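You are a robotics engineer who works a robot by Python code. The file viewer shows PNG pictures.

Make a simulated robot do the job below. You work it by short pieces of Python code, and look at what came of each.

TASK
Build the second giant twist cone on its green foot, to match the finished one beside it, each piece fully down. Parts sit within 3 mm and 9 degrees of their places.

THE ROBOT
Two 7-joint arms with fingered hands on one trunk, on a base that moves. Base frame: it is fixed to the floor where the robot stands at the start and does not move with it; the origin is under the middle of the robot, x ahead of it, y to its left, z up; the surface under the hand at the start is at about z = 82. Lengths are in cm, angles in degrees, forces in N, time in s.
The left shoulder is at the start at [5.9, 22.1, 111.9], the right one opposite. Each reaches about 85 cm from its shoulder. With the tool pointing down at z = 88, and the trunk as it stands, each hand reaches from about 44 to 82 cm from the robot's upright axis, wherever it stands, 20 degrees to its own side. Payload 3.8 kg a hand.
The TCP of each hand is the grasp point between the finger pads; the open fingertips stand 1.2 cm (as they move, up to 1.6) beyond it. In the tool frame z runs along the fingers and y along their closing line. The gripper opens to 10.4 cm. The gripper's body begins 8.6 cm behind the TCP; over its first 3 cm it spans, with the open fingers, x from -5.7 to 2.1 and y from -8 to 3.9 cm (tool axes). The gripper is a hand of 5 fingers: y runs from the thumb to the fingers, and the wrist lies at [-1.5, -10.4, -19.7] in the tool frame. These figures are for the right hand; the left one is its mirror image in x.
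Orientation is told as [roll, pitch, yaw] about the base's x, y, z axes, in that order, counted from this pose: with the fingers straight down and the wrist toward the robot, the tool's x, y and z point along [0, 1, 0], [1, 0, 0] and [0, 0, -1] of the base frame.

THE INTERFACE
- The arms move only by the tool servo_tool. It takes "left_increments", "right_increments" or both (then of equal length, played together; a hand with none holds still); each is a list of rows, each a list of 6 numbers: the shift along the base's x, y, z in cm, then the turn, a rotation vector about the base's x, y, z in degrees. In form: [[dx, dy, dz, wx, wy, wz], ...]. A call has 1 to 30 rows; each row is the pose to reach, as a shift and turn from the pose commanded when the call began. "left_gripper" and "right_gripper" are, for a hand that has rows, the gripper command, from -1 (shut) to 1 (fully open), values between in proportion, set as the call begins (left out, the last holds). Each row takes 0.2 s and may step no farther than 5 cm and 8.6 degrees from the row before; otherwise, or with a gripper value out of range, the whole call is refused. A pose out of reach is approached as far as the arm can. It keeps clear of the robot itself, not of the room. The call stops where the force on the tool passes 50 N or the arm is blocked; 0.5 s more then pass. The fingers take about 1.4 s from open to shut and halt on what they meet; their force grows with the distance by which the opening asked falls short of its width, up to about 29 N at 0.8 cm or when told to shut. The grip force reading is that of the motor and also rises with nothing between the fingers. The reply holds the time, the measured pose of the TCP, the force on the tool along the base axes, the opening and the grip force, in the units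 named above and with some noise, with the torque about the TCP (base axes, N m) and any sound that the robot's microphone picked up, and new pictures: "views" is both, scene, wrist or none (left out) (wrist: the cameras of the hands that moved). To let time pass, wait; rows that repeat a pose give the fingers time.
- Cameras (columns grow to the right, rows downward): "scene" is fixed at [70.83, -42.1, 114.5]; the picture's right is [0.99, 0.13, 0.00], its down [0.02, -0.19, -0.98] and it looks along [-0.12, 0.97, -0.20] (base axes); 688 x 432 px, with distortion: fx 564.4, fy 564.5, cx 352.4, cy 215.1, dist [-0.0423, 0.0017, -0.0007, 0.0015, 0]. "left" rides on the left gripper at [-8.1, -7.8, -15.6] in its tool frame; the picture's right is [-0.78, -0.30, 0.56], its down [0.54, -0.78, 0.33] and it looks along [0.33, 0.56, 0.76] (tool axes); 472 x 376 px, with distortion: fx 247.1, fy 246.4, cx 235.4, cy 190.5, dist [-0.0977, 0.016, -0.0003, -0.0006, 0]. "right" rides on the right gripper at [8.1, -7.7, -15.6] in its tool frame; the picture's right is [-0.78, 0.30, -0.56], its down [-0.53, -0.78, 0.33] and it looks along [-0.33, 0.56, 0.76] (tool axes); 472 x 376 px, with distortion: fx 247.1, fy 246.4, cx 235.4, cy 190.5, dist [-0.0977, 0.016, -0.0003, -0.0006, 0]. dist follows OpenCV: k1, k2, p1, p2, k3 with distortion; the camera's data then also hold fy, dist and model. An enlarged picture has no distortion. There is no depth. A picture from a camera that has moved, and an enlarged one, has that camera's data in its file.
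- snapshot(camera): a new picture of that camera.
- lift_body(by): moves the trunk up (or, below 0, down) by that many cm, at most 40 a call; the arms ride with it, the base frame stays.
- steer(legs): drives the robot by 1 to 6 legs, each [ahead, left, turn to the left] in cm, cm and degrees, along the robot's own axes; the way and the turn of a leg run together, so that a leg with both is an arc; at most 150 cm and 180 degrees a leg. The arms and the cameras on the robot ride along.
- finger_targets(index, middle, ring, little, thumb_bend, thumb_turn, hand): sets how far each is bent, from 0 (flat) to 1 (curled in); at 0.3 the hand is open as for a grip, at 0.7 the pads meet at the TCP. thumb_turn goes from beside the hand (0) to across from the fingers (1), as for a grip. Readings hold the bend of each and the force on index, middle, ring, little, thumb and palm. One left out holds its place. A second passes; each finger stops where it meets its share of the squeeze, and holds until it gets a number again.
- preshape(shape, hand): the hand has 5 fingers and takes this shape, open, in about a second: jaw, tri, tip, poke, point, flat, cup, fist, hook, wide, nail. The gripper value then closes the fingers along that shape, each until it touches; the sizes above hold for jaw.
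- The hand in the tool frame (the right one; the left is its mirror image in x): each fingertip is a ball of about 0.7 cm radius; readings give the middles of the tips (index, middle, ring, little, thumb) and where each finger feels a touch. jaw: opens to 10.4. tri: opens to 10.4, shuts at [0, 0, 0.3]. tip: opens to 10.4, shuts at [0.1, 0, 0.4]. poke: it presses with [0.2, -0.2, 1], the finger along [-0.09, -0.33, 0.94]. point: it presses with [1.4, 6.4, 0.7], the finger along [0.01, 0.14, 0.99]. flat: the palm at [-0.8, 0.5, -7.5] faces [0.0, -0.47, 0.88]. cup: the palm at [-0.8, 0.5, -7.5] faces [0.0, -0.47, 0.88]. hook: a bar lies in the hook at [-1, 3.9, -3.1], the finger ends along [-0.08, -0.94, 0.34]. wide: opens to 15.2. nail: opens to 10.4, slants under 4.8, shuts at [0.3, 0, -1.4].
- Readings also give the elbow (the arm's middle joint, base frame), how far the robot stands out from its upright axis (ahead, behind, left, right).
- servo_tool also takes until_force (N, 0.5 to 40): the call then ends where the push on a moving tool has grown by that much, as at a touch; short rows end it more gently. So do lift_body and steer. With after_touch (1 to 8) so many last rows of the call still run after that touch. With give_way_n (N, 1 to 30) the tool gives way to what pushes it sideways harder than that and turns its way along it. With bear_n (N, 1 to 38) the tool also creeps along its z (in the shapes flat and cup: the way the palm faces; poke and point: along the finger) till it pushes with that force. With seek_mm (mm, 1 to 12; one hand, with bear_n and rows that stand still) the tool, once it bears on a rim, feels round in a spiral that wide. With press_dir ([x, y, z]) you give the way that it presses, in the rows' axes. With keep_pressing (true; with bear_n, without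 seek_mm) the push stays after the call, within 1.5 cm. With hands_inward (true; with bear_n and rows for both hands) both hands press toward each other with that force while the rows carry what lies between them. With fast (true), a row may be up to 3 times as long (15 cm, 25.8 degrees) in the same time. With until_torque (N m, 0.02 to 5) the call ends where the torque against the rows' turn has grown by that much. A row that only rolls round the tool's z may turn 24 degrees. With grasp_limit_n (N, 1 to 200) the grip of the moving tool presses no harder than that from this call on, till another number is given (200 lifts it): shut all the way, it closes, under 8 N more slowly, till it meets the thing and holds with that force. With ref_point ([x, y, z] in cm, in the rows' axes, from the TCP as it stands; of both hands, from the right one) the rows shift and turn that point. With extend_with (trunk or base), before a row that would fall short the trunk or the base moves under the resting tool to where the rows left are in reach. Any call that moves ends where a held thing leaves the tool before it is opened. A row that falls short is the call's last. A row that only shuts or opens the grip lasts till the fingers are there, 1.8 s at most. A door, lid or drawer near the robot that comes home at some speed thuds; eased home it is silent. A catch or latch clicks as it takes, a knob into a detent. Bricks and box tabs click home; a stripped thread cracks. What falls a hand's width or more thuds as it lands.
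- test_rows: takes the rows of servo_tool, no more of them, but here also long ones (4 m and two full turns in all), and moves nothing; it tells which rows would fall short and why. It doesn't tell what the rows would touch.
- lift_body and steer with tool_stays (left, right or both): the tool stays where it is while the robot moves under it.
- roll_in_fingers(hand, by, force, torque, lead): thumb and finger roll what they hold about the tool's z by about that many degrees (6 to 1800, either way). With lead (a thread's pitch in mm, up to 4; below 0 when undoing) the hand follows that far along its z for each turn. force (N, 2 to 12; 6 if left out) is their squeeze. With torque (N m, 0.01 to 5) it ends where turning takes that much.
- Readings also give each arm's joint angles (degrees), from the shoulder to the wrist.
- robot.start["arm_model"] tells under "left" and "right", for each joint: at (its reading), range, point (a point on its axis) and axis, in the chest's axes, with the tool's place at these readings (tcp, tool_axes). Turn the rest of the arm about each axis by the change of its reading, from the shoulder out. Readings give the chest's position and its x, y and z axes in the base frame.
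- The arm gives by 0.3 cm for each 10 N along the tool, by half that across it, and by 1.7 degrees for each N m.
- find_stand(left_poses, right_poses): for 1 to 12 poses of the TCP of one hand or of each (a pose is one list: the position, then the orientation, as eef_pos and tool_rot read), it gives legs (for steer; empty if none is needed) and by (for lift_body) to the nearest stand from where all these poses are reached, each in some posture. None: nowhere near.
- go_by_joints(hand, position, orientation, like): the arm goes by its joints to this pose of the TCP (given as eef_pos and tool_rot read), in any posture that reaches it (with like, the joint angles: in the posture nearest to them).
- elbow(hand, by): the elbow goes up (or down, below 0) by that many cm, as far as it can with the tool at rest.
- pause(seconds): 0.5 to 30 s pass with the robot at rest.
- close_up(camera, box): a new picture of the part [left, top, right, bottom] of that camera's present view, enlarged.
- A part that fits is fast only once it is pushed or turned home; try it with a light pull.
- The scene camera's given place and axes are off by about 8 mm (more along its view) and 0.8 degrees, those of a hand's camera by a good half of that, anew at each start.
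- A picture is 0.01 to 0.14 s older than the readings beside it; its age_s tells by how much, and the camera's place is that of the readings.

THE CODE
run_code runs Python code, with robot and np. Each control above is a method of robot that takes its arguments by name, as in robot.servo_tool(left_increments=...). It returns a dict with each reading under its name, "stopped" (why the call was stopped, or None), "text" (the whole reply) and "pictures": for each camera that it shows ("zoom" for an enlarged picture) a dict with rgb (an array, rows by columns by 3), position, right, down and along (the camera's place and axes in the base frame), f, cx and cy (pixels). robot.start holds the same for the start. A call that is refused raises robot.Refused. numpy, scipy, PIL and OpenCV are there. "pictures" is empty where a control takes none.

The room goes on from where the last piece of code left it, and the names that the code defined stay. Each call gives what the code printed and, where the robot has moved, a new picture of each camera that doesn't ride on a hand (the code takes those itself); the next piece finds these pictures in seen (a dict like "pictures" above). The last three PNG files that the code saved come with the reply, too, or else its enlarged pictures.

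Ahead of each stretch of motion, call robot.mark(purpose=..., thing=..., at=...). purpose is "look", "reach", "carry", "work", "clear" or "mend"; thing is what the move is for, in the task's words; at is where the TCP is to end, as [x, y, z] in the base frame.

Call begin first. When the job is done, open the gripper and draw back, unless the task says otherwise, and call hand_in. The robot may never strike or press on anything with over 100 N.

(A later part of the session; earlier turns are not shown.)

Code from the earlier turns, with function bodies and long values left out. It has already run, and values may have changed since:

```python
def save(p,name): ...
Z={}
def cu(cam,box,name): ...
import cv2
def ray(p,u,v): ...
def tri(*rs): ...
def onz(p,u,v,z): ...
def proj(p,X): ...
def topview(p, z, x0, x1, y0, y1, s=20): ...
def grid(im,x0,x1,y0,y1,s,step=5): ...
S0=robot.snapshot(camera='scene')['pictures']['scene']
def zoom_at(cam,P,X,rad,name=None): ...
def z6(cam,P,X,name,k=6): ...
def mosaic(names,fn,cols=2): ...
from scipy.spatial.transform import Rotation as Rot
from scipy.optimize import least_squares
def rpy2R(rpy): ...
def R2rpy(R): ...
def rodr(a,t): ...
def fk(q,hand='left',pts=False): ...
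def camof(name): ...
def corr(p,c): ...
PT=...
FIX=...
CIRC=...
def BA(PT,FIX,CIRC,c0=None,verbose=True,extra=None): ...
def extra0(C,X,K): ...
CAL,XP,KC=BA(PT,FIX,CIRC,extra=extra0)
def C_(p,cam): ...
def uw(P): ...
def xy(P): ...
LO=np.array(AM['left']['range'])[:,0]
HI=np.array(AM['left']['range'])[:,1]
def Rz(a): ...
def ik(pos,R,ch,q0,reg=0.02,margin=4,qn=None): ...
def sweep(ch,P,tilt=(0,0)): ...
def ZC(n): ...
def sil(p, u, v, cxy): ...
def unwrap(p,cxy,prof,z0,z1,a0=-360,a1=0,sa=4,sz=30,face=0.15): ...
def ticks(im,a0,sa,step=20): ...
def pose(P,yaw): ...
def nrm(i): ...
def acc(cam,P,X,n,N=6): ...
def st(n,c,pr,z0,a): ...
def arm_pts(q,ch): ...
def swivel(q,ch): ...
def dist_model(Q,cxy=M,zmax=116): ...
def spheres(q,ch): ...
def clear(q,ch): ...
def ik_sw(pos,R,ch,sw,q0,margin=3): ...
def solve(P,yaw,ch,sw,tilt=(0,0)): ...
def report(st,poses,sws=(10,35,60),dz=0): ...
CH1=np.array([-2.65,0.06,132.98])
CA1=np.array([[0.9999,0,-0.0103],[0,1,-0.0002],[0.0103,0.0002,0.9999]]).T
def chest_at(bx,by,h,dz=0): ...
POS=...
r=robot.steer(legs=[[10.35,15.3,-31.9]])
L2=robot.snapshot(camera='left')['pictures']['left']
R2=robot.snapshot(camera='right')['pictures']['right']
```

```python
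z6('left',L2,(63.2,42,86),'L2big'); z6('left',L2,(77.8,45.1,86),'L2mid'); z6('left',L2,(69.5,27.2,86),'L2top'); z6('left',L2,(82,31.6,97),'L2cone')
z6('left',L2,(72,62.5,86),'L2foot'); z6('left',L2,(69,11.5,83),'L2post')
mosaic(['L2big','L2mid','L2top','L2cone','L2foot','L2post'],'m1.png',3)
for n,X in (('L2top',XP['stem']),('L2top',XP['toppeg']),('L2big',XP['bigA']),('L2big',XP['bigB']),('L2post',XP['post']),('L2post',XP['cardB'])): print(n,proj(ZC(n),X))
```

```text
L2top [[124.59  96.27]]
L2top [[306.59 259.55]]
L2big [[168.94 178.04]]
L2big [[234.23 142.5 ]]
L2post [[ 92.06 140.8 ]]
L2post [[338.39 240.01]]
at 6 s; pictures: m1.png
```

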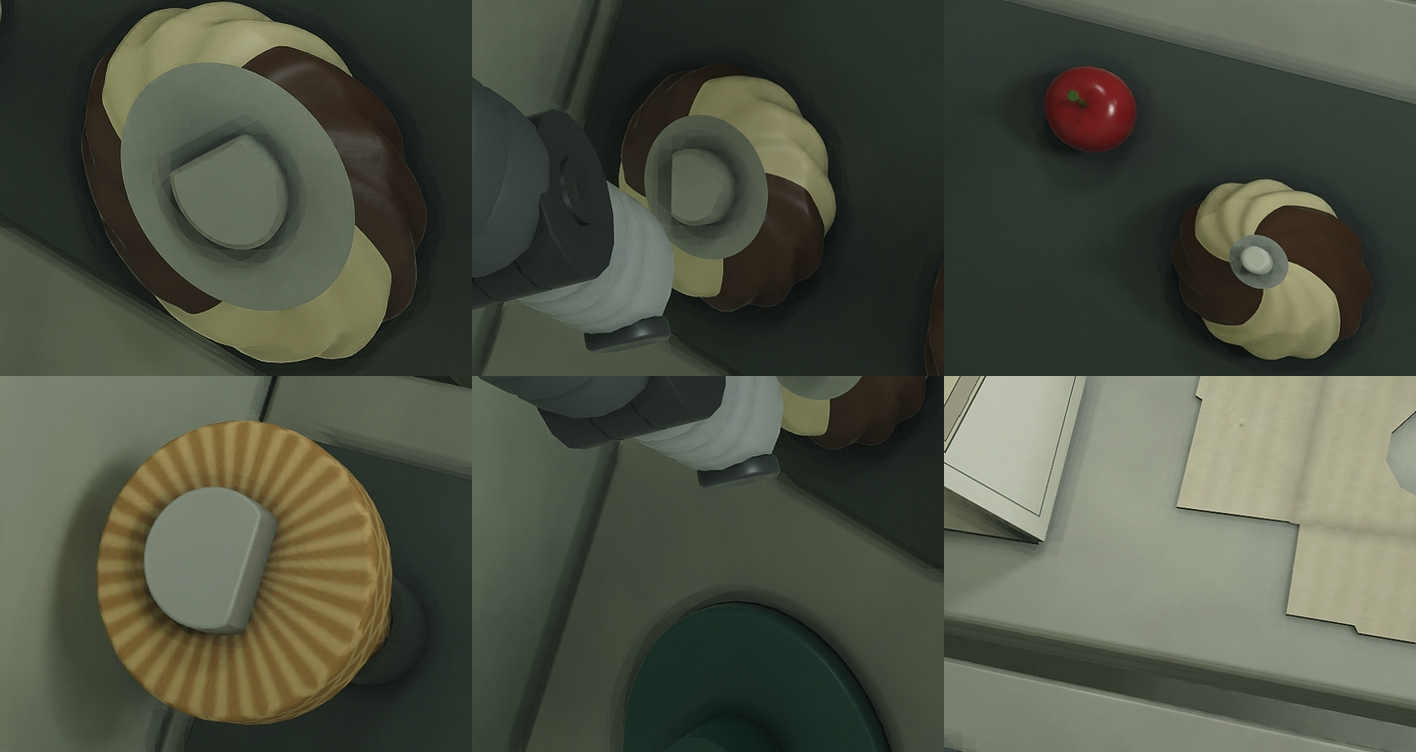

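```python
from scipy.ndimage import map_coordinates, gaussian_filter
def edgepts(p,curve,w=6,thr=4.0,step=1):
    # curve: Nx3 world polyline points ; returns measured uv for each (nan if none)
    img=gaussian_filter(p['rgb'].astype(float),(0.8,0.8,0)); H,W=img.shape[:2]
    uv=proj(p,curve); t=np.gradient(uv,axis=0); t/=np.linalg.norm(t,axis=1,keepdims=True)+1e-9; n=np.stack([-t[:,1],t[:,0]],1)
    s=np.arange(-w,w+.01,0.25); out=[]
    for k in range(0,len(uv),step):
        if not(w+2<uv[k,0]<W-w-2 and w+2<uv[k,1]<H-w-2): continue
        pr=0
        for o in (-1.5,0,1.5):
            Q=uv[k]+o*t[k]+s[:,None]*n[k]
            pr=pr+np.stack([map_coordinates(img[...,c],[Q[:,1],Q[:,0]],order=1) for c in range(3)],1)/3
        g=np.linalg.norm(np.gradient(pr,0.25,axis=0),axis=1); g=gaussian_filter(g,1.5); j=g.argmax()
        if g[j]>thr and 1<j<len(s)-2: out.append(uv[k]+s[j]*n[k])
    return np.array(out).reshape(-1,2)
def circ(k,a0=0,a1=360,n=48):
    a=np.radians(np.linspace(a0,a1,n,endpoint=(a1-a0)%360!=0)); return np.stack([k[0]+k[3]*np.cos(a),k[1]+k[3]*np.sin(a),np.full(len(a),k[2])],1)
def circres(p,k,uv):
    x=(uv[:,0]-p['cx'])/p['f']; y=(uv[:,1]-p['cy'])/p['f']
    d=p['along']+x[:,None]*p['right']+y[:,None]*p['down']; Q=p['position']+d*((k[2]-p['position'][2])/d[:,2])[:,None]
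    n=Q[:,:2]-k[:2]; n/=np.linalg.norm(n,axis=1,keepdims=True)
    Q0=np.c_[k[:2]+n*k[3],np.full(len(n),k[2])]; T=np.c_[-n[:,1],n[:,0],np.zeros(len(n))]
    a=proj(p,Q0); t=proj(p,Q0+0.01*T)-a; t/=np.linalg.norm(t,axis=1,keepdims=True)
    return t[:,0]*(uv[:,1]-a[:,1])-t[:,1]*(uv[:,0]-a[:,0])
def viewof(n): return 'S' if camof(n)=='scene' else (n[:2].upper() if n[1].isdigit() else n[0].upper()+'0')
import re
def viewof(n):
    if camof(n)=='scene': return 'S'
    m=re.match(r'[LR]\d+',n); return m.group(0) if m else n[0].upper()+'0'
VO={}
def ZC(n):
    return corr(Z[n],CAL[camof(n)]+VO.get(viewof(n),np.zeros(6)))
def BA2(PT,FIX,CE,K0,extra=None,verbose=True):
    global CAL,VO,XP,KC
    names=list(PT); cn=list(CE); cams=['scene','left','right']
    imgs={i for n in PT for i,*_ in PT[n]}|{i for n in CE for i in CE[n]}|{f[1] for f in FIX}
    views=sorted({viewof(i) for i in imgs}-{'S'})
    X0=[tri(*[ray(ZC(i),u,v) for i,u,v,s in PT[n]])[0] for n in names]
    x0=np.concatenate([CAL[c] for c in cams]+[VO.get(v,np.zeros(6)) for v in views]+X0+[K0[n] for n in cn])
    def unpack(x):
        C={c:x[6*i:6*i+6] for i,c in enumerate(cams)}; o=18
        V={v:x[o+6*i:o+6*i+6] for i,v in enumerate(views)}; o+=6*len(views)
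        X={n:x[o+3*i:o+3*i+3] for i,n in enumerate(names)}; o+=3*len(names)
        return C,V,X,{n:x[o+4*i:o+4*i+4] for i,n in enumerate(cn)}
    def res(x,lab=None):
        C,V,X,K=unpack(x); r=[]; cache={}
        def cam(i):
            if i not in cache: cache[i]=corr(Z[i],C[camof(i)]+V.get(viewof(i),0))
            return cache[i]
        def add(v,l,rob=0):
            v=np.atleast_1d(v)
            if lab is not None: lab.append((l,v))
            r.append(np.sign(v)*rob*np.sqrt(np.log1p((v/rob)**2)) if rob else v)
        add(C['scene']/np.array([.6,.6,1.5,.6,.6,.6]),'ps'); add(C['left']/np.array([.35,.35,.6,.35,.35,.35]),'pl'); add(C['right']/np.array([.35,.35,.6,.35,.35,.35]),'pr')
        for v in views: add(V[v]/(np.array([.06,.06,.06,.12,.12,.12])*(2 if v[1:] in '01' else 1)),v)
        for n in names:
            for i,u,v,s in PT[n]: add((proj(cam(i),X[n])[0]-(u,v))/s,(n,i),2)
        for P,i,u,v,s in FIX: add((proj(cam(i),P)[0]-(u,v))/s,('fix',i),2)
        for n in cn:
            for i,uv in CE[n].items():
                if len(uv): 
                    e=circres(cam(i),K[n],uv); r.append(0.45*np.sign(e)*np.sqrt(np.log1p(e**2)))
                    if lab is not None: lab.append(((n,i,len(uv)),np.array([np.median(np.abs(e))*2.5])))
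        if extra:
            for v,l in extra(C,X,K): add(v,l)
        return np.concatenate(r)
    s=least_squares(res,x0,max_nfev=25)
    CAL,VO,XP,KC=unpack(s.x)
    if verbose:
        lab=[]; res(s.x,lab); print('cost',s.cost,[(l,np.round(v,1).tolist()) for l,v in lab if np.abs(v).max()>1.8])
        sd=np.sqrt(np.diag(np.linalg.inv(s.jac.T@s.jac))); Cs,Vs,Xs,Ks=unpack(sd)
        for c in CAL: print(c,CAL[c],Cs[c])
        for c in VO: print(c,VO[c])
        for n in XP: print(n,XP[n],Xs[n])
        for n in KC: print(n,KC[n],Ks[n])
PT['stem']+= [('L1top',189,104,1.5),('R1top',309,109,1.5),('L2top',129,96,1.5)]
PT['cherry']+=[('L1top',204,145,3),('R1top',299,142,3),('L2top',146,109,3)]
PT['toppeg']+=[('L1top',240,227,2),('R1top',143,199,2),('L2top',311,259,2)]
PT['bigA']+=[('L1big',180,156,2),('L2big',172,176,2)]; PT['bigB']+=[('L1big',252,143,2),('L2big',239,139,2)]
PT['post']+=[('L2post',96,138,1.5)]; PT['cardB']+=[('L2post',342,238,1.5)]
FIX+=[]
K0=dict(KC); K0['topdisc']=np.r_[XP['topdisc'],0.9]; K0['footin']=KC['footout']*[1,1,1,0]+[0,0,0,1.87]
del PT['topdisc']
def extra1(C,X,K):
    return [((X['mstem'][:2]-X['mcherry'][:2])/0.06,'v1'),((X['stem'][:2]-X['cherry'][:2])/0.06,'v2'),((X['cardA'][2]-X['cardB'][2])/0.03,'h1'),((X['bigA'][2]-X['bigB'][2])/0.03,'h2')]+([((X['toppeg'][:2]-K['topdisc'][:2])/0.03,'v3'),((K['footin'][:3]-K['footout'][:3])/0.01,'f')] if 'topdisc' in K else [])
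CE={n:{} for n in CIRC}
for n in CIRC:
    for i,u,v in CIRC[n][1]: CE[n].setdefault(i,[]).append((u,v))
    CE[n]={i:np.array(v,float) for i,v in CE[n].items()}
BA2(PT,FIX,CE,K0,extra1,verbose=False)
K0.update(KC); K0['topdisc'][:2]=XP['toppeg'][:2]; K0['topdisc'][2]=XP['toppeg'][2]-1.14; K0['footin'][:3]=KC['footout'][:3]
CV={'bigdisc':['s_big','L0big','L1big','R1big','L2big'],'middisc':['s_mid','L0mid','R0mid','L1mid','R1mid','L2mid'],'topdisc':['s_top','L0top','R0top','L1top','R1top','L2top'],'footout':['s_foot','L0foot','L1foot'],'footin':['s_foot','L0foot','L1foot']}
for w in (6,3):
    CE={n:{i:edgepts(ZC(i),circ(K0[n]),w=w if n[:4]!='foot' else min(w,4),thr=3) for i in CV[n]} for n in CV}
    BA2(PT,FIX,CE,K0,extra1,verbose=(w==3)); K0.update(KC)
def overlay(n,curves,pts=()):
    im=Z[n]['rgb'].copy(); p=ZC(n)
    for c in curves:
        for u,v in proj(p,c): 
            if abs(u)<5000 and abs(v)<5000: cv2.circle(im,(int(round(u)),int(round(v))),1,(255,0,0),-1)
    return im
mosaic([overlay(n,[circ(k) for k in KC.values()]) for n in ['L2big','L2mid','L2top','L1foot','L0foot','R1mid']],'m1.png',3)
```

```text
cost 29.497342306965994 [(('bigB', 'L1big'), [-2.5, -0.8])]
scene [ 0.04  0.75  2.39 -0.45  0.12 -0.43] [0.14 0.12 0.28 0.1  0.11 0.11]
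left [-0.29 -0.43 -0.12 -0.18  0.31  0.39] [0.13 0.12 0.11 0.14 0.16 0.13]
right [ 0.06  0.21  0.64 -0.28  0.26  0.09] [0.14 0.13 0.15 0.19 0.19 0.18]
L0 [ 0.   -0.01 -0.04 -0.02  0.13 -0.01]
L1 [ 0.01 -0.01  0.09 -0.12  0.03 -0.02]
L2 [-0.01 -0.01 -0.01  0.01 -0.01  0.05]
R0 [-0.01 -0.    0.02 -0.08  0.06  0.09]
R1 [ 0.01  0.03  0.01 -0.05  0.06 -0.04]
bigA [64.61 42.79 88.21] [0.12 0.12 0.13]
bigB [63.38 40.17 88.21] [0.12 0.12 0.13]
toppeg [65.76 28.18 88.55] [0.11 0.11 0.13]
stem [73.62 26.13 87.5 ] [0.14 0.11 0.13]
cherry [73.64 26.13 84.21] [0.14 0.12 0.15]
mstem [ 54.25  59.66 115.34] [0.12 0.15 0.1 ]
mcherry [ 54.26  59.67 112.12] [0.13 0.16 0.11]
post [74.   11.37 83.16] [0.14 0.13 0.15]
cardA [57.51  9.91 82.2 ] [0.09 0.12 0.14]
cardB [64.72 11.57 82.19] [0.11 0.12 0.14]
tcorner [56.06 14.28 81.83] [0.11 0.13 0.15]
coneB [80.84 29.27 99.41] [0.17 0.16 0.13]
plate [35.75 68.63 93.2 ] [0.13 0.25 0.18]
handle [ 34.69  63.21 102.11] [0.22 0.49 0.33]
bigdisc [63.07 41.93 86.63  4.  ] [0.12 0.11 0.13 0.01]
middisc [77.73 45.1  86.23  2.7 ] [0.16 0.13 0.15 0.01]
topdisc [65.77 28.2  87.43  0.9 ] [0.11 0.1  0.12 0.01]
footout [71.86 62.5  87.23  2.5 ] [0.16 0.17 0.16 0.02]
footin [71.86 62.5  87.23  1.83] [0.16 0.17 0.16 0.01]
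at 6 s; pictures: m1.png
```

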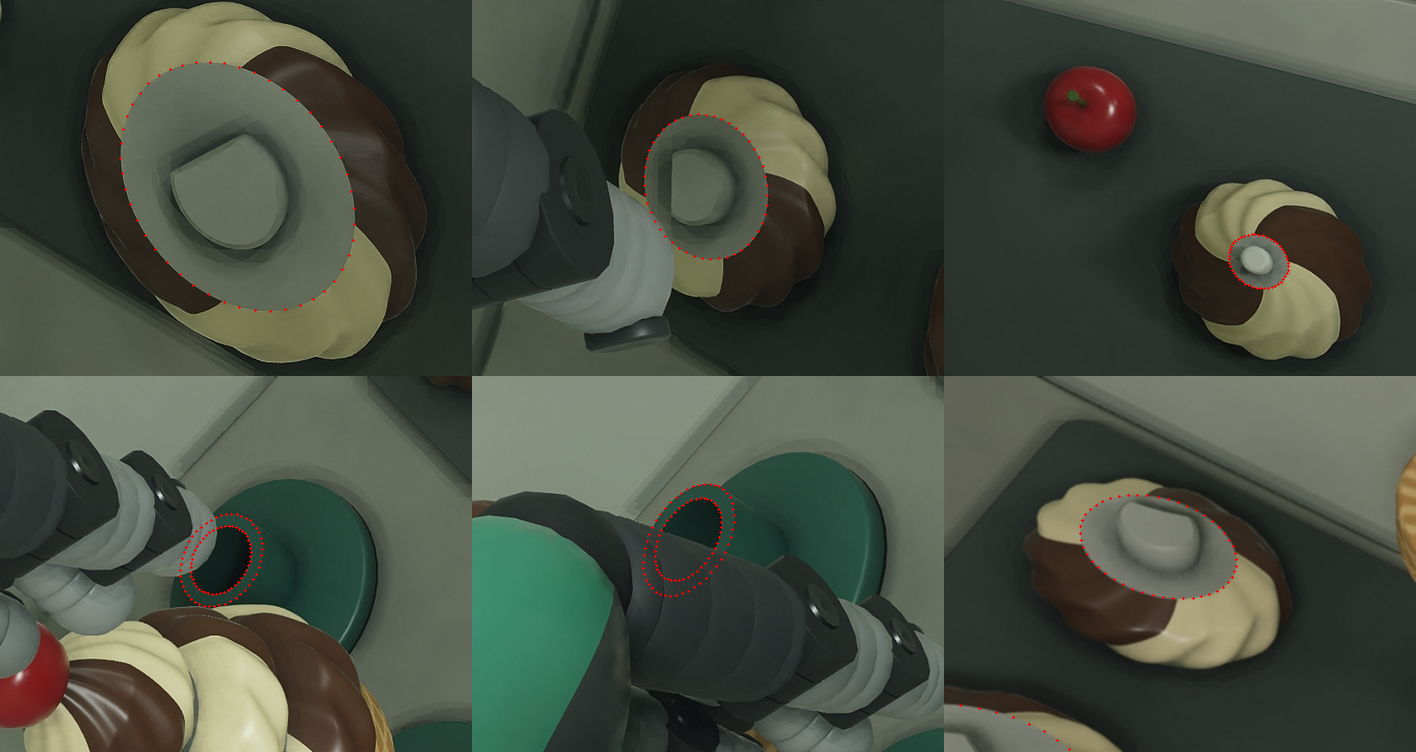

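```python
def dshape(c,z,R,f,ang,n=40):
    h=np.degrees(np.arccos(f/R)); a=np.radians(np.linspace(ang+h,ang+360-h,n))
    arc=np.c_[c[0]+R*np.cos(a),c[1]+R*np.sin(a),np.full(n,z)]
    return arc, np.linspace(arc[-1],arc[0],14)[1:-1]
def tv(n,c,z,rad,s=50,curves=()):
    im=topview(ZC(n),z,c[0]-rad,c[0]+rad,c[1]-rad,c[1]+rad,s=s)[:int(2*rad*s),:int(2*rad*s)].copy()
    im=np.clip(im*1.3,0,255).astype(np.uint8)
    for cv in curves:
        for P in cv: cv2.circle(im,(int(round((c[1]+rad-P[1])*s)),int(round((c[0]+rad-P[0])*s))),1,(255,0,0),-1)
    return im
z6('scene',S0,(82,31.6,98),'S0cone4')
cpk=np.array([81.95,31.6]); ims=[]
for n in ('L2cone','L1cone','R1cone','S0cone4'): ims.append(tv(n,cpk,99.45,3.2,curves=dshape(cpk,99.45,2.25,1.35,193.5)))
for n in ('L2big','L1big','L0big','s_big'): ims.append(tv(n,KC['bigdisc'],88.23,3.2,curves=dshape(KC['bigdisc'],0,1.75,1.05,-25.5)))
for n in ('L2mid','L1mid','R1mid','s_mid'): ims.append(tv(n,KC['middisc'],87.83,2,s=80,curves=dshape(KC['middisc'],0,1.25,.75,33)))
mosaic(ims,'m1.png',4)
for n,pts in {'L2cone':[(272,5),(262,45),(165,345),(158,372)],'L2foot':[(140,68),(40,310)],'L2mid':[(118,15),(98,80)],'L1mid':[(300,5),(40,270)],'R1mid':[(110,5),(440,175)],'R1cone':[(10,132),(430,335)]}.items():
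    print(n,[uw(onz(ZC(n),u,v,81.85)).round(1).tolist() for u,v in pts])
```

```text
L2cone [[95.3, 2.0, 81.8], [95.1, 4.0, 81.8], [95.4, 18.5, 81.8], [95.3, 19.8, 81.8]]
L2foot [[95.7, 35.8, 81.8], [97.0, 47.9, 81.8]]
L2mid [[95.5, 21.9, 81.8], [95.5, 25.1, 81.8]]
L1mid [[95.0, 15.4, 81.8], [95.7, 35.5, 81.8]]
R1mid [[95.5, 34.1, 81.8], [94.9, 19.7, 81.8]]
R1cone [[95.4, 22.0, 81.8], [95.5, 1.4, 81.8]]
at 6 s; pictures: m1.png
```

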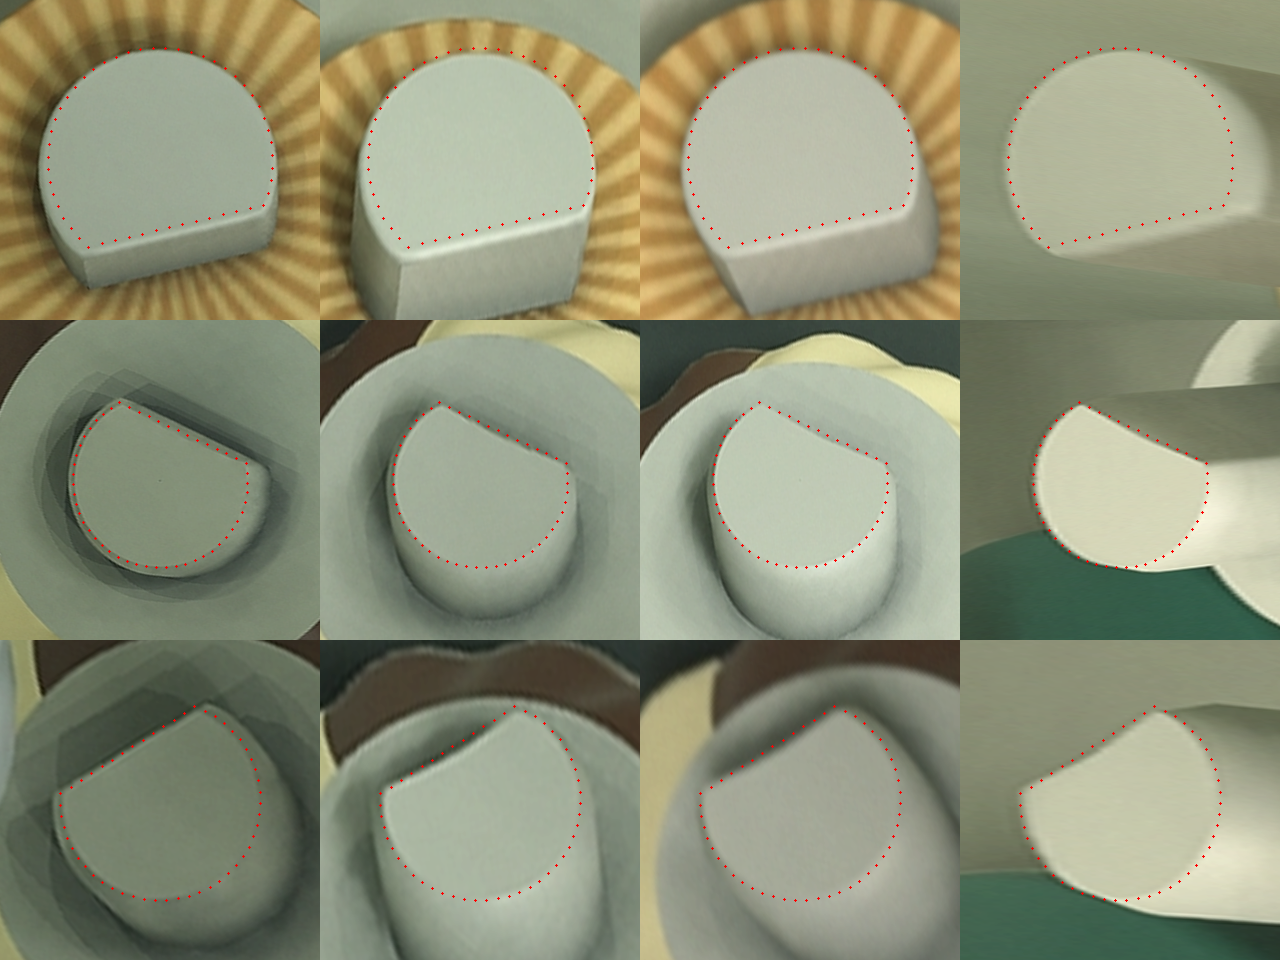

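```python
STATE={}
def upd(r,cmd=None):
    STATE['r']=r; STATE['p']=np.array(r['left_eef_pos']); STATE['R']=rpy2R(r['left_tool_rot'])
    STATE['q']=np.array(r['left_joint angles']); STATE['ch']=(np.array(r['chest position']),np.array(r['chest axes']).T)
    if cmd is not None: STATE['cp'],STATE['cR']=cmd
def show(r):
    print('t',r['time'],'stop',r['stopped'],'pos',r['left_eef_pos'],'rot',r['left_tool_rot'],'F',r['left_wrist_force'],'T',r['left_wrist_torque'])
    print('  open',r['left_opening'],'grip',r['left_gripper_force'],'ff',r['left_finger forces'],'tips',r['left_fingertips'])
    print('  q',r['left_joint angles'],'elbow uw',uw(r['left_elbow']),'sw',round(swivel(STATE['q'],STATE['ch'])),{k:round(float(v),1) for k,v in clear(STATE['q'],STATE['ch']).items()},'chest',r['chest position'])
    ex=[l for l in r['text'].split('\n') if not re.match(r'(left_|right_|time|trunk|robot x|stands|chest)',l)]
    if ex: print('  ',ex)
from scipy.interpolate import PchipInterpolator
def plan(wps,vmax=3.0,wmax=7.5,nmin=3):
    # wps: list of [x,y,z,roll,pitch,yaw(unwrapped)] beginning with the present command
    W=np.array(wps,float); d=np.diff(W,axis=0)
    c=np.maximum(np.linalg.norm(d[:,:3],axis=1)/vmax,np.linalg.norm(d[:,3:],axis=1)/wmax)+1e-6
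    s=np.r_[0,np.cumsum(c)]; f=PchipInterpolator(s,W) if len(W)>2 else (lambda t:W[0]+np.outer(t/s[-1],d[0]))
    n=max(nmin,int(np.ceil(s[-1]))+2)
    while True:
        v=np.minimum(1,np.minimum(np.arange(1,n+1),np.arange(n,0,-1))/3.0); t=np.cumsum(v)/v.sum()*s[-1]
        Q=np.vstack([W[0],f(t)]); dd=np.diff(Q,axis=0)
        if np.linalg.norm(dd[:,:3],axis=1).max()<min(4.8,vmax*1.35) and np.linalg.norm(dd[:,3:],axis=1).max()<8.4: return Q[1:]
        n+=1
def torows(Q,cur):
    R0_=rpy2R(cur[3:]); return [list(map(float,np.r_[q[:3]-cur[:3],np.degrees(Rot.from_matrix(rpy2R(q[3:])@R0_.T).as_rotvec())])) for q in Q]
def go(wps,grip=None,test=False,hold=0,vmax=3.0,wmax=7.5,nmin=3,**kw):
    global CUR
    Q=plan([CUR]+[np.array(w,float) for w in wps],vmax,wmax,nmin)
    if hold: Q=np.vstack([Q]+[Q[-1]]*hold)
    if test:
        Qt=Q if len(Q)<=30 else Q[np.linspace(0,len(Q)-1,30).round().astype(int)]
        t=robot.test_rows(left_increments=torows(Qt,CUR)); print(len(Q),'rows:',t['text']); return Q
    nc=int(np.ceil(len(Q)/30))
    for part in np.array_split(Q,nc):
        a=dict(kw); 
        if grip is not None: a['left_gripper']=grip
        r=robot.servo_tool(left_increments=torows(part,CUR),**a); upd(r)
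        if r['stopped']:
            rot=np.array(r['left_tool_rot']); rot[2]+=360*np.round((part[-1][5]-rot[2])/360); CUR=np.r_[r['left_eef_pos'],rot]; break
        CUR=part[-1].copy()
    show(r); return r
def g_of(op): return float(np.clip(op/10.4*2-1,-1,1))
robot.mark(purpose='reach',thing='waffle cone',at=[81.9,31.6,99.6])
r=robot.preshape(shape='tri',hand='left'); upd(r); show(r)
CUR=np.r_[r['left_eef_pos'],r['left_tool_rot']]
CONE=np.array([81.87,31.63])
hov=[80.6,31.3,104,-4,0,80.5]
Q=go([hov],test=True)
```

```text
t 6.4 stop None pos [70.26, 31.55, 127.37] rot [-0.2, 0.2, -31.9] F [-0.1, 1.1, 0.5] T [0.02, -0.01, 0.0]
  open 10.2 grip 0.0 ff [0.0, 0.0, 0.0, 0.1, 0.0, 0.1] tips [[-0.72, 5.77, 0.28], [0.85, 5.89, 0.34], [2.47, -0.62, -5.27], [3.64, -0.96, -5.77], [0.03, -5.89, 0.13]]
  q [13.8, 61.1, 35.1, 113.3, 68.4, -107.4, 5.6] elbow uw [ 55.3   37.24 121.38] sw 37 {'model': 8.4, 'back': 13.6, 'left': 14.0, 'handle': 18.3} chest [11.73, 13.16, 133.01]
17 rows: every row is in reach
left fingertips at the last pose, as now bent (base frame): [[82.4, 36.9, 103.9], [80.8, 37.3, 103.7], [77.7, 31.1, 109.2], [76.6, 31.1, 109.6], [79.6, 25.5, 103.9]]
at 6 s; pictures: scene
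```

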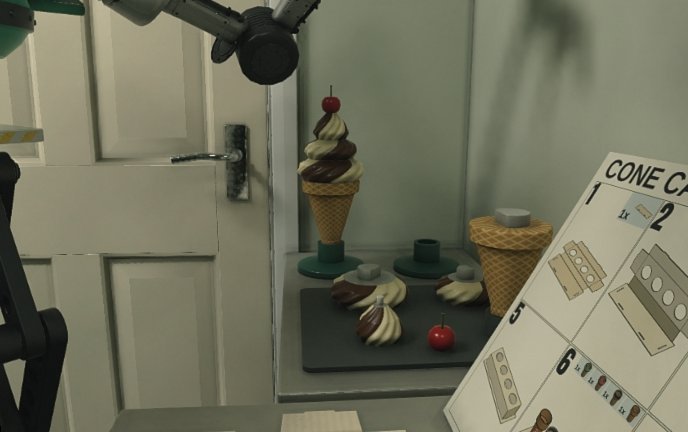

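```python
r=go([hov],grip=g_of(7.2))
L3=robot.snapshot(camera='left')['pictures']['left']; Z['L3']=L3
S=robot.snapshot(camera='scene')['pictures']['scene']
cu('scene',[400,30,640,260],'s_h')
z6('left',L3,(81.9,31.6,99),'L3cone',k=3); z6('left',L3,(63.2,42,86),'L3big'); z6('left',L3,(77.8,45.1,86),'L3mid'); z6('left',L3,(72,62.5,86),'L3foot'); z6('left',L3,(69.5,27.2,86),'L3top',k=4)
cs=[circ(k) for k in KC.values()]+list(dshape(CONE,99.42,2.4,1.44,193))
mosaic([overlay(n,cs) for n in ['L3','L3cone','L3big','L3mid','L3foot','L3top']],'m1.png',3)
```

```text
t 10.4 stop None pos [80.56, 31.3, 104.03] rot [-3.9, -0.2, 80.5] F [0.7, -0.2, -0.4] T [-0.02, 0.01, -0.01]
  open 7.34 grip 0.1 ff [0.0, 0.0, 0.0, 0.1, 0.0, 0.1] tips [[-0.88, 4.31, 0.37], [0.94, 4.24, 0.41], [2.46, -0.66, -5.5], [3.62, -0.75, -6.16], [0.01, -4.45, 0.39]]
  q [36.3, 50.3, -24.0, 82.1, 18.7, -115.3, 110.5] elbow uw [ 58.23  28.05 118.37] sw 55 {'model': 12.4, 'back': 4.6, 'left': 23.4, 'handle': 24.1} chest [11.84, 13.09, 132.91]
   ["left joints allow a turn about the tool's z of: [100.0, 0.0]"]
s_h {'position': [70.83, -42.1, 114.5], 'right': [0.992, 0.126, 0.0], 'down': [0.025, -0.194, -0.981], 'along': [-0.123, 0.973, -0.196], 'f': 1049.4, 'cx': 28.8, 'cy': 348.6, 'age_s': 0.02} (433, 688, 3)
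at 10 s; pictures: scene, s_h.png, m1.png
```

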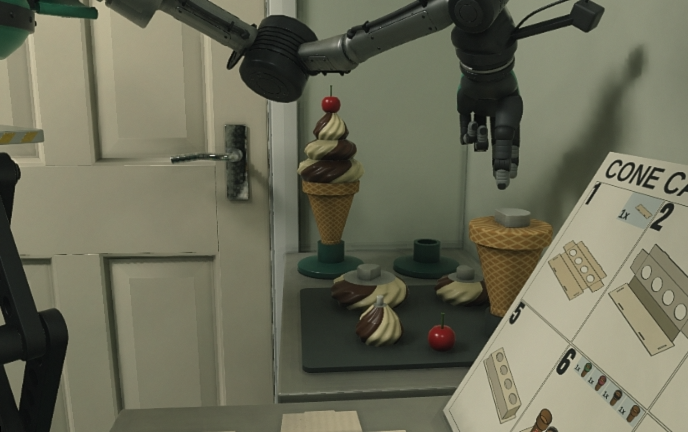

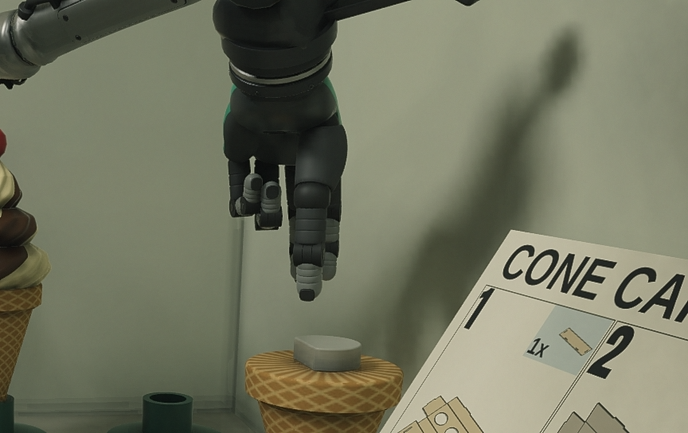

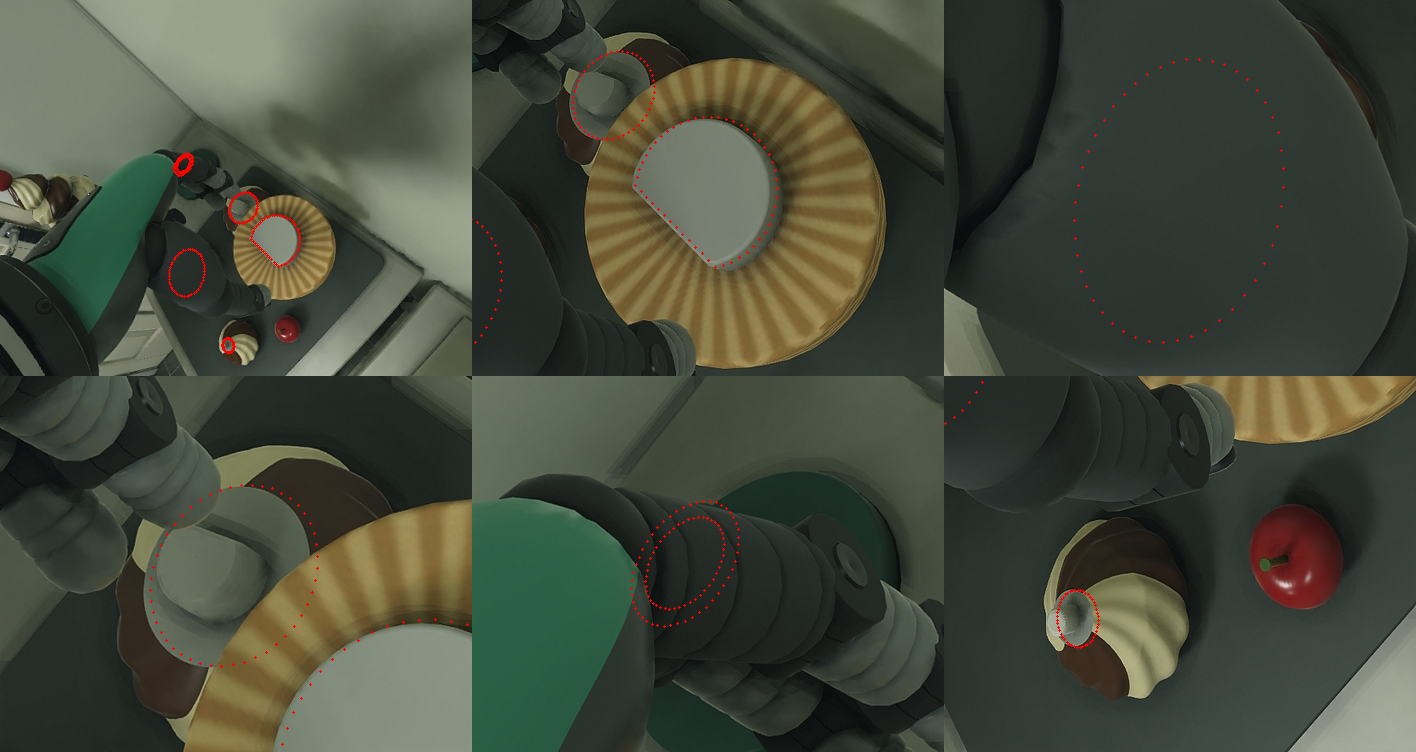

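```python
PT['stem']+=[('L3top',321,189,2)]; PT['cherry']+=[('L3top',352,180,4)]
CE['middisc']['L3mid']=np.array([(144,210),(152,245),(185,280),(310,160),(300,135),(270,114),(240,110),(150,175)],float)
BA2(PT,FIX,CE,K0,extra1,verbose=False); K0.update(KC)
CE['middisc']['L3mid']=edgepts(ZC('L3mid'),circ(K0['middisc']),w=3,thr=3); CE['topdisc']['L3top']=edgepts(ZC('L3top'),circ(K0['topdisc']),w=3,thr=3)
BA2(PT,FIX,CE,K0,extra1,verbose=True); K0.update(KC)
ims=[tv(n,CONE,99.42,3.2,curves=dshape(CONE,99.45,2.4,1.44,193)) for n in ('L2cone','L1cone','L3cone','S0cone4')]
mosaic(ims,'m1.png',4)
z=cu('scene',[520,0,635,72],'s_cam'); p=ZC('s_cam'); lens=ZC('L3')['position']; print(lens,uw(lens),proj(p,lens),p['f']/((lens-p['position'])@p['along']))
```

```text
cost 31.171045581429254 [(('bigB', 'L1big'), [-2.5, -0.8])]
scene [ 0.03  0.74  2.56 -0.44  0.07 -0.43] [0.13 0.11 0.18 0.09 0.09 0.11]
left [-0.25 -0.42 -0.13 -0.22  0.33  0.36] [0.11 0.1  0.1  0.12 0.14 0.12]
right [ 0.04  0.21  0.65 -0.28  0.22  0.05] [0.13 0.13 0.14 0.19 0.19 0.17]
L0 [-0.02 -0.02 -0.04 -0.01  0.11 -0.01]
L1 [ 0.01 -0.01  0.12 -0.12  0.01 -0.01]
L2 [-0.01  0.    0.   -0.   -0.01  0.06]
L3 [ 0.01 -0.01 -0.02  0.01  0.02 -0.01]
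R0 [-0.    0.    0.01 -0.07  0.05  0.08]
R1 [ 0.01  0.02  0.02 -0.06  0.06 -0.05]
bigA [64.51 42.79 88.27] [0.08 0.08 0.11]
bigB [63.29 40.17 88.26] [0.07 0.08 0.11]
toppeg [65.68 28.2  88.6 ] [0.07 0.07 0.1 ]
stem [73.52 26.15 87.55] [0.08 0.07 0.11]
cherry [73.54 26.16 84.26] [0.08 0.08 0.12]
mstem [ 54.17  59.61 115.34] [0.09 0.11 0.1 ]
mcherry [ 54.18  59.62 112.12] [0.09 0.11 0.11]
post [73.9  11.43 83.21] [0.09 0.09 0.11]
cardA [57.46  9.96 82.26] [0.07 0.09 0.1 ]
cardB [64.65 11.62 82.25] [0.08 0.09 0.1 ]
tcorner [56.   14.32 81.9 ] [0.09 0.1  0.12]
coneB [80.72 29.29 99.44] [0.11 0.14 0.12]
plate [35.69 68.55 93.25] [0.11 0.2  0.17]
handle [ 34.64  63.14 102.14] [0.21 0.47 0.33]
bigdisc [62.98 41.93 86.68  3.99] [0.07 0.07 0.1  0.01]
middisc [77.6  45.09 86.29  2.7 ] [0.09 0.08 0.12 0.01]
topdisc [65.69 28.22 87.48  0.9 ] [0.06 0.07 0.1  0.01]
footout [71.73 62.46 87.29  2.49] [0.09 0.1  0.13 0.02]
footin [71.73 62.46 87.29  1.83] [0.09 0.1  0.13 0.01]
s_cam {'position': [70.83, -42.1, 114.5], 'right': [0.992, 0.126, 0.0], 'down': [0.025, -0.194, -0.981], 'along': [-0.123, 0.973, -0.196], 'f': 3285.1, 'cx': -979.9, 'cy': 1269.8, 'age_s': 0.02} (433, 688, 3)
[ 86.31  22.86 120.52] [ 89.27   2.07 120.52] [[368.07 173.95]] 57.20207227871201
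at 10 s; pictures: m1.png, s_cam.png
```

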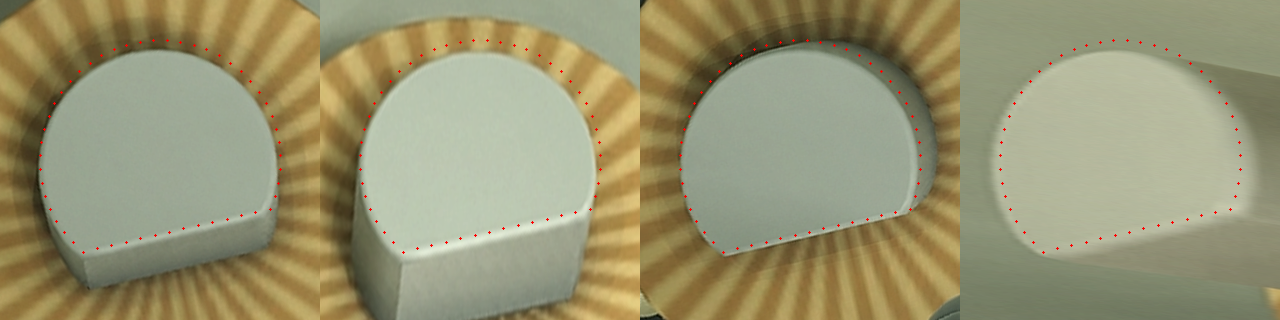

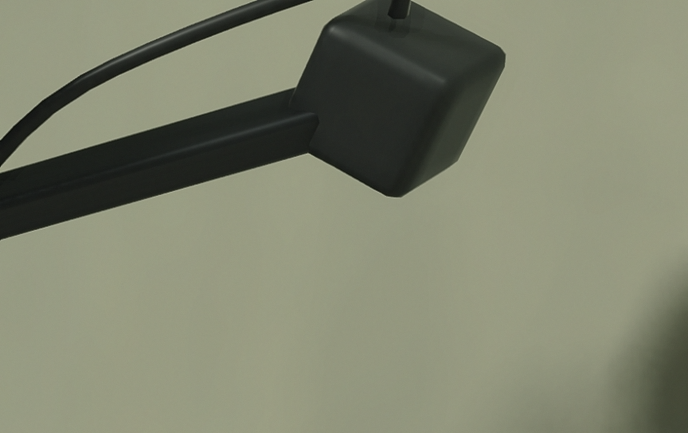

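```python
CONE=np.array([81.74,31.64])
r=go([[81.74,31.64,101.3,-4,0,80.5],[81.74,31.64,99.15,-4,0,80.5]],vmax=1.2,until_force=6)
if not r['stopped']:
    r=robot.servo_tool(left_increments=[[0,0,0,0,0,0]],left_gripper=-1); upd(r); show(r)
L4=robot.snapshot(camera='left')['pictures']['left']; Z['L4']=L4
z6('left',L4,(81.8,31.6,99),'L4cone',k=2.5); z6('scene',S0,(81.8,31.6,99),'S4cone',k=5)
mosaic(['L4cone','S4cone'],'m1.png',2)
```

```text
t 13.0 stop None pos [81.78, 31.68, 99.13] rot [-3.8, -0.2, 80.4] F [-0.1, 0.8, -0.5] T [0.02, 0.01, 0.0]
  open 7.34 grip 0.1 ff [0.0, 0.0, 0.0, 0.0, 0.1, 0.1] tips [[-0.88, 4.31, 0.37], [0.94, 4.24, 0.41], [2.46, -0.66, -5.5], [3.62, -0.75, -6.16], [0.01, -4.45, 0.39]]
  q [35.1, 47.2, -25.4, 74.9, 16.4, -108.1, 111.2] elbow uw [ 57.61  26.98 117.46] sw 55 {'model': 13.2, 'back': 3.5, 'left': 24.4, 'handle': 24.1} chest [11.82, 13.1, 132.92]
   ["left joints allow a turn about the tool's z of: [100.0, -50.0]"]
t 15.1 stop None pos [81.78, 31.67, 99.1] rot [-3.8, -0.1, 80.4] F [0.8, -0.8, 0.2] T [-0.02, 0.04, -0.02]
  open 3.62 grip 26.2 ff [12.0, 12.2, 0.0, 0.0, 24.4, 0.0] tips [[-0.93, 2.56, 0.38], [0.89, 2.52, 0.37], [2.49, -0.65, -5.83], [3.61, -0.79, -6.48], [-0.03, -2.88, 0.3]]
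  q [35.1, 47.2, -25.4, 74.9, 16.4, -108.1, 111.2] elbow uw [ 57.61  26.98 117.46] sw 55 {'model': 13.2, 'back': 3.5, 'left': 24.4, 'handle': 24.1} chest [11.83, 13.1, 132.92]
   ["left joints allow a turn about the tool's z of: [100.0, -50.0]"]
at 15 s; pictures: scene, m1.png
```

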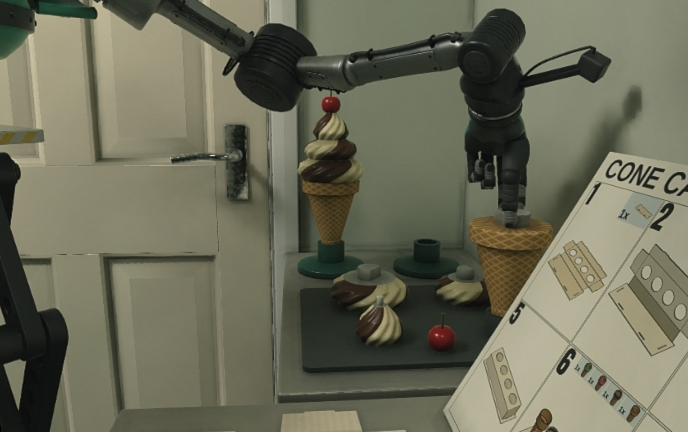

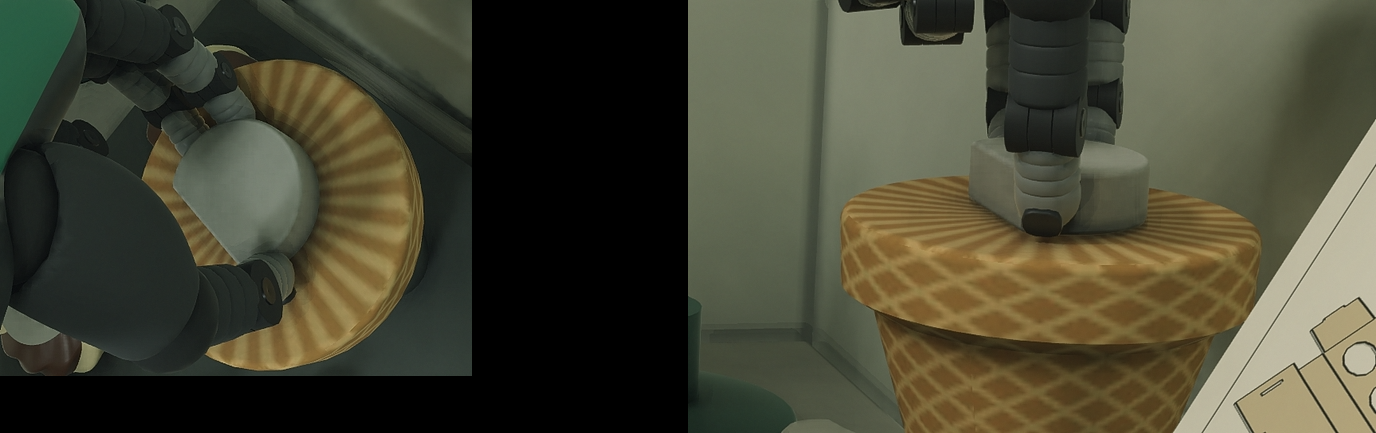

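```python
def jac(q):
    x,R=fk(q); J=np.zeros((6,7))
    for i in range(7):
        d=np.zeros(7); d[i]=0.01; a,b=fk(q+d); J[:3,i]=(a-x)/0.01; J[3:,i]=np.degrees(Rot.from_matrix(b@R.T).as_rotvec())/0.01
    return x,R,J
def sim(q,ch,Q,Wt=np.ones(7)):
    q=np.array(q,float); c,A=ch; out=[]
    for p in Q:
        xt=A.T@(p[:3]-c); Rt=A.T@rpy2R(p[3:])
        for it in range(6):
            x,R,J=jac(q); e=np.r_[xt-x,np.degrees(Rot.from_matrix(Rt@R.T).as_rotvec())]
            w=Wt.copy()
            for k in range(3):
                Jw=J*w; dq=w*(Jw.T@np.linalg.solve(Jw@Jw.T+1e-5*np.eye(6),e))
                bad=((q+dq<LO)|(q+dq>HI))&(w>0.01)
                if not bad.any(): break
                w[bad]=1e-3
            q=np.clip(q+np.clip(dq,-8,8),LO,HI)
        out.append((q.copy(),np.linalg.norm(e)))
    return out
def simshow(Q,q=None,every=3):
    o=sim(STATE['q'] if q is None else q,STATE['ch'],Q)
    for k,(q,e) in enumerate(o):
        if k%every==0 or k==len(o)-1: print(k,uw(Q[k][:3]).round(1),round(Q[k][5]-13.5),q.round().astype(int).tolist(),'e',round(e,2),'sw',round(swivel(q,STATE['ch'])),{a:round(float(v),1) for a,v in clear(q,STATE['ch']).items()})
    return o[-1][0]
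Qp=plan([[70.26,31.55,127.37,0,0,-32],hov]); simshow(Qp,[13.8,61.1,35.1,113.3,68.4,-107.4,5.6],every=8)
FOOT=KC['footout'][:2].copy(); print(FOOT)
wp=[[81.74,31.64,103.5,-4,0,80.5],[79.5,36,106.5,-4,0,81],[FOOT[0]+.5,FOOT[1]-3,106.5,-4,0,84],[FOOT[0],FOOT[1],105.2,-4,0,84.2]]
Q=go(wp,test=True); simshow(Q)
```

```text
0 [ 75.9  14.2 126.9] -43 [13, 60, 35, 114, 66, -107, 7] e 0.0 sw 38 {'model': 8.3, 'back': 13.3, 'left': 14.1, 'handle': 18.0}
8 [ 80.7  12.9 115.7] 11 [9, 56, 15, 116, 30, -106, 57] e 0.0 sw 49 {'model': 8.5, 'back': 10.1, 'left': 15.2, 'handle': 16.5}
16 [ 85.5  11.7 104.5] 65 [37, 53, -27, 84, 23, -114, 111] e 0.0 sw 59 {'model': 11.8, 'back': 5.3, 'left': 22.3, 'handle': 23.8}
17 [ 85.7  11.6 104. ] 67 [38, 52, -27, 82, 22, -114, 113] e 0.0 sw 58 {'model': 12.2, 'back': 4.7, 'left': 23.0, 'handle': 24.2}
[71.73 62.46]
15 rows: every row is in reach
left fingertips at the last pose, as now bent (base frame): [[72.9, 64.9, 105.0], [71.2, 65.1, 104.9], [68.8, 62.1, 111.0], [67.7, 62.1, 111.5], [71.5, 59.6, 105.0]]
0 [ 86.9  11.7 100.3] 67 [36, 48, -25, 76, 17, -109, 111] e 0.0 sw 55 {'model': 13.1, 'back': 3.5, 'left': 24.3, 'handle': 24.2}
3 [ 86.   15.1 106.3] 67 [37, 60, -28, 86, 30, -114, 114] e 0.0 sw 65 {'model': 10.4, 'back': 4.3, 'left': 19.6, 'handle': 23.3}
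6 [ 84.8  23.5 106.5] 68 [15, 79, -16, 95, 45, -105, 119] e 0.0 sw 83 {'model': 10.4, 'back': 5.3, 'left': 12.0, 'handle': 22.3}
9 [ 84.1  32.6 106.5] 70 [4, 110, -33, 98, 72, -75, 127] e 0.0 sw 124 {'model': 11.8, 'back': 5.7, 'left': 10.6, 'handle': 34.2}
12 [ 84.1  41.3 106.5] 71 [10, 118, -50, 95, 77, -61, 121] e 0.0 sw 136 {'model': 10.0, 'back': 5.6, 'left': 10.0, 'handle': 31.3}
14 [ 84.3  44.  105.2] 71 [10, 117, -54, 92, 78, -57, 120] e 0.0 sw 139 {'model': 9.4, 'back': 5.3, 'left': 7.7, 'handle': 30.7}
at 15 s; pictures: scene
```

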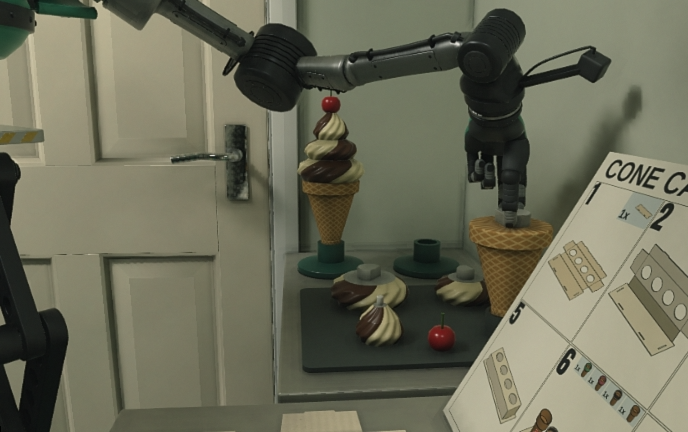

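```python
z6('left',L4,(81.8,31.6,90),'L4tip',k=5)
robot.mark(purpose='carry',thing='waffle cone onto the green foot',at=[71.7,62.5,100.2])
r=go(wp,vmax=2.6)
L5=robot.snapshot(camera='left')['pictures']['left']; Z['L5']=L5
d=np.r_[FOOT-CONE,105.2-99.15]
z6('left',L5,np.array([81.8,31.6,99])+d,'L5cone',k=2.5); z6('left',L5,np.array([81.8,31.6,90])+d,'L5tip',k=5); z6('scene',S0,(71.7,62.5,89),'S5tip'); z6('scene',S0,(71.7,62.5,102),'S5top')
mosaic(['L4cone','L5cone','L4tip','L5tip'],'m1.png',2); mosaic(['S5top','S5tip'],'m2.png',1)
```

```text
t 19.2 stop None pos [71.74, 62.5, 105.26] rot [-3.9, 0.0, 84.0] F [-0.8, -0.4, -1.0] T [0.0, -0.01, 0.02]
  open 3.29 grip 29.1 ff [15.3, 14.1, 0.1, 0.0, 28.3, 0.1] tips [[-0.93, 2.56, 0.38], [0.84, 2.31, 0.34], [2.48, -0.34, -6.66], [3.74, -0.43, -7.16], [-0.27, -2.87, 0.34]]
  q [-35.9, 58.5, 50.1, 91.7, 27.7, -96.3, 89.7] elbow uw [ 47.34  45.34 120.91] sw 65 {'model': 5.1, 'back': 5.3, 'left': 6.0, 'handle': 13.1} chest [11.82, 13.12, 132.92]
   ["left joints allow a turn about the tool's z of: [160.0, -90.0]"]
at 19 s; pictures: scene, m1.png, m2.png
```

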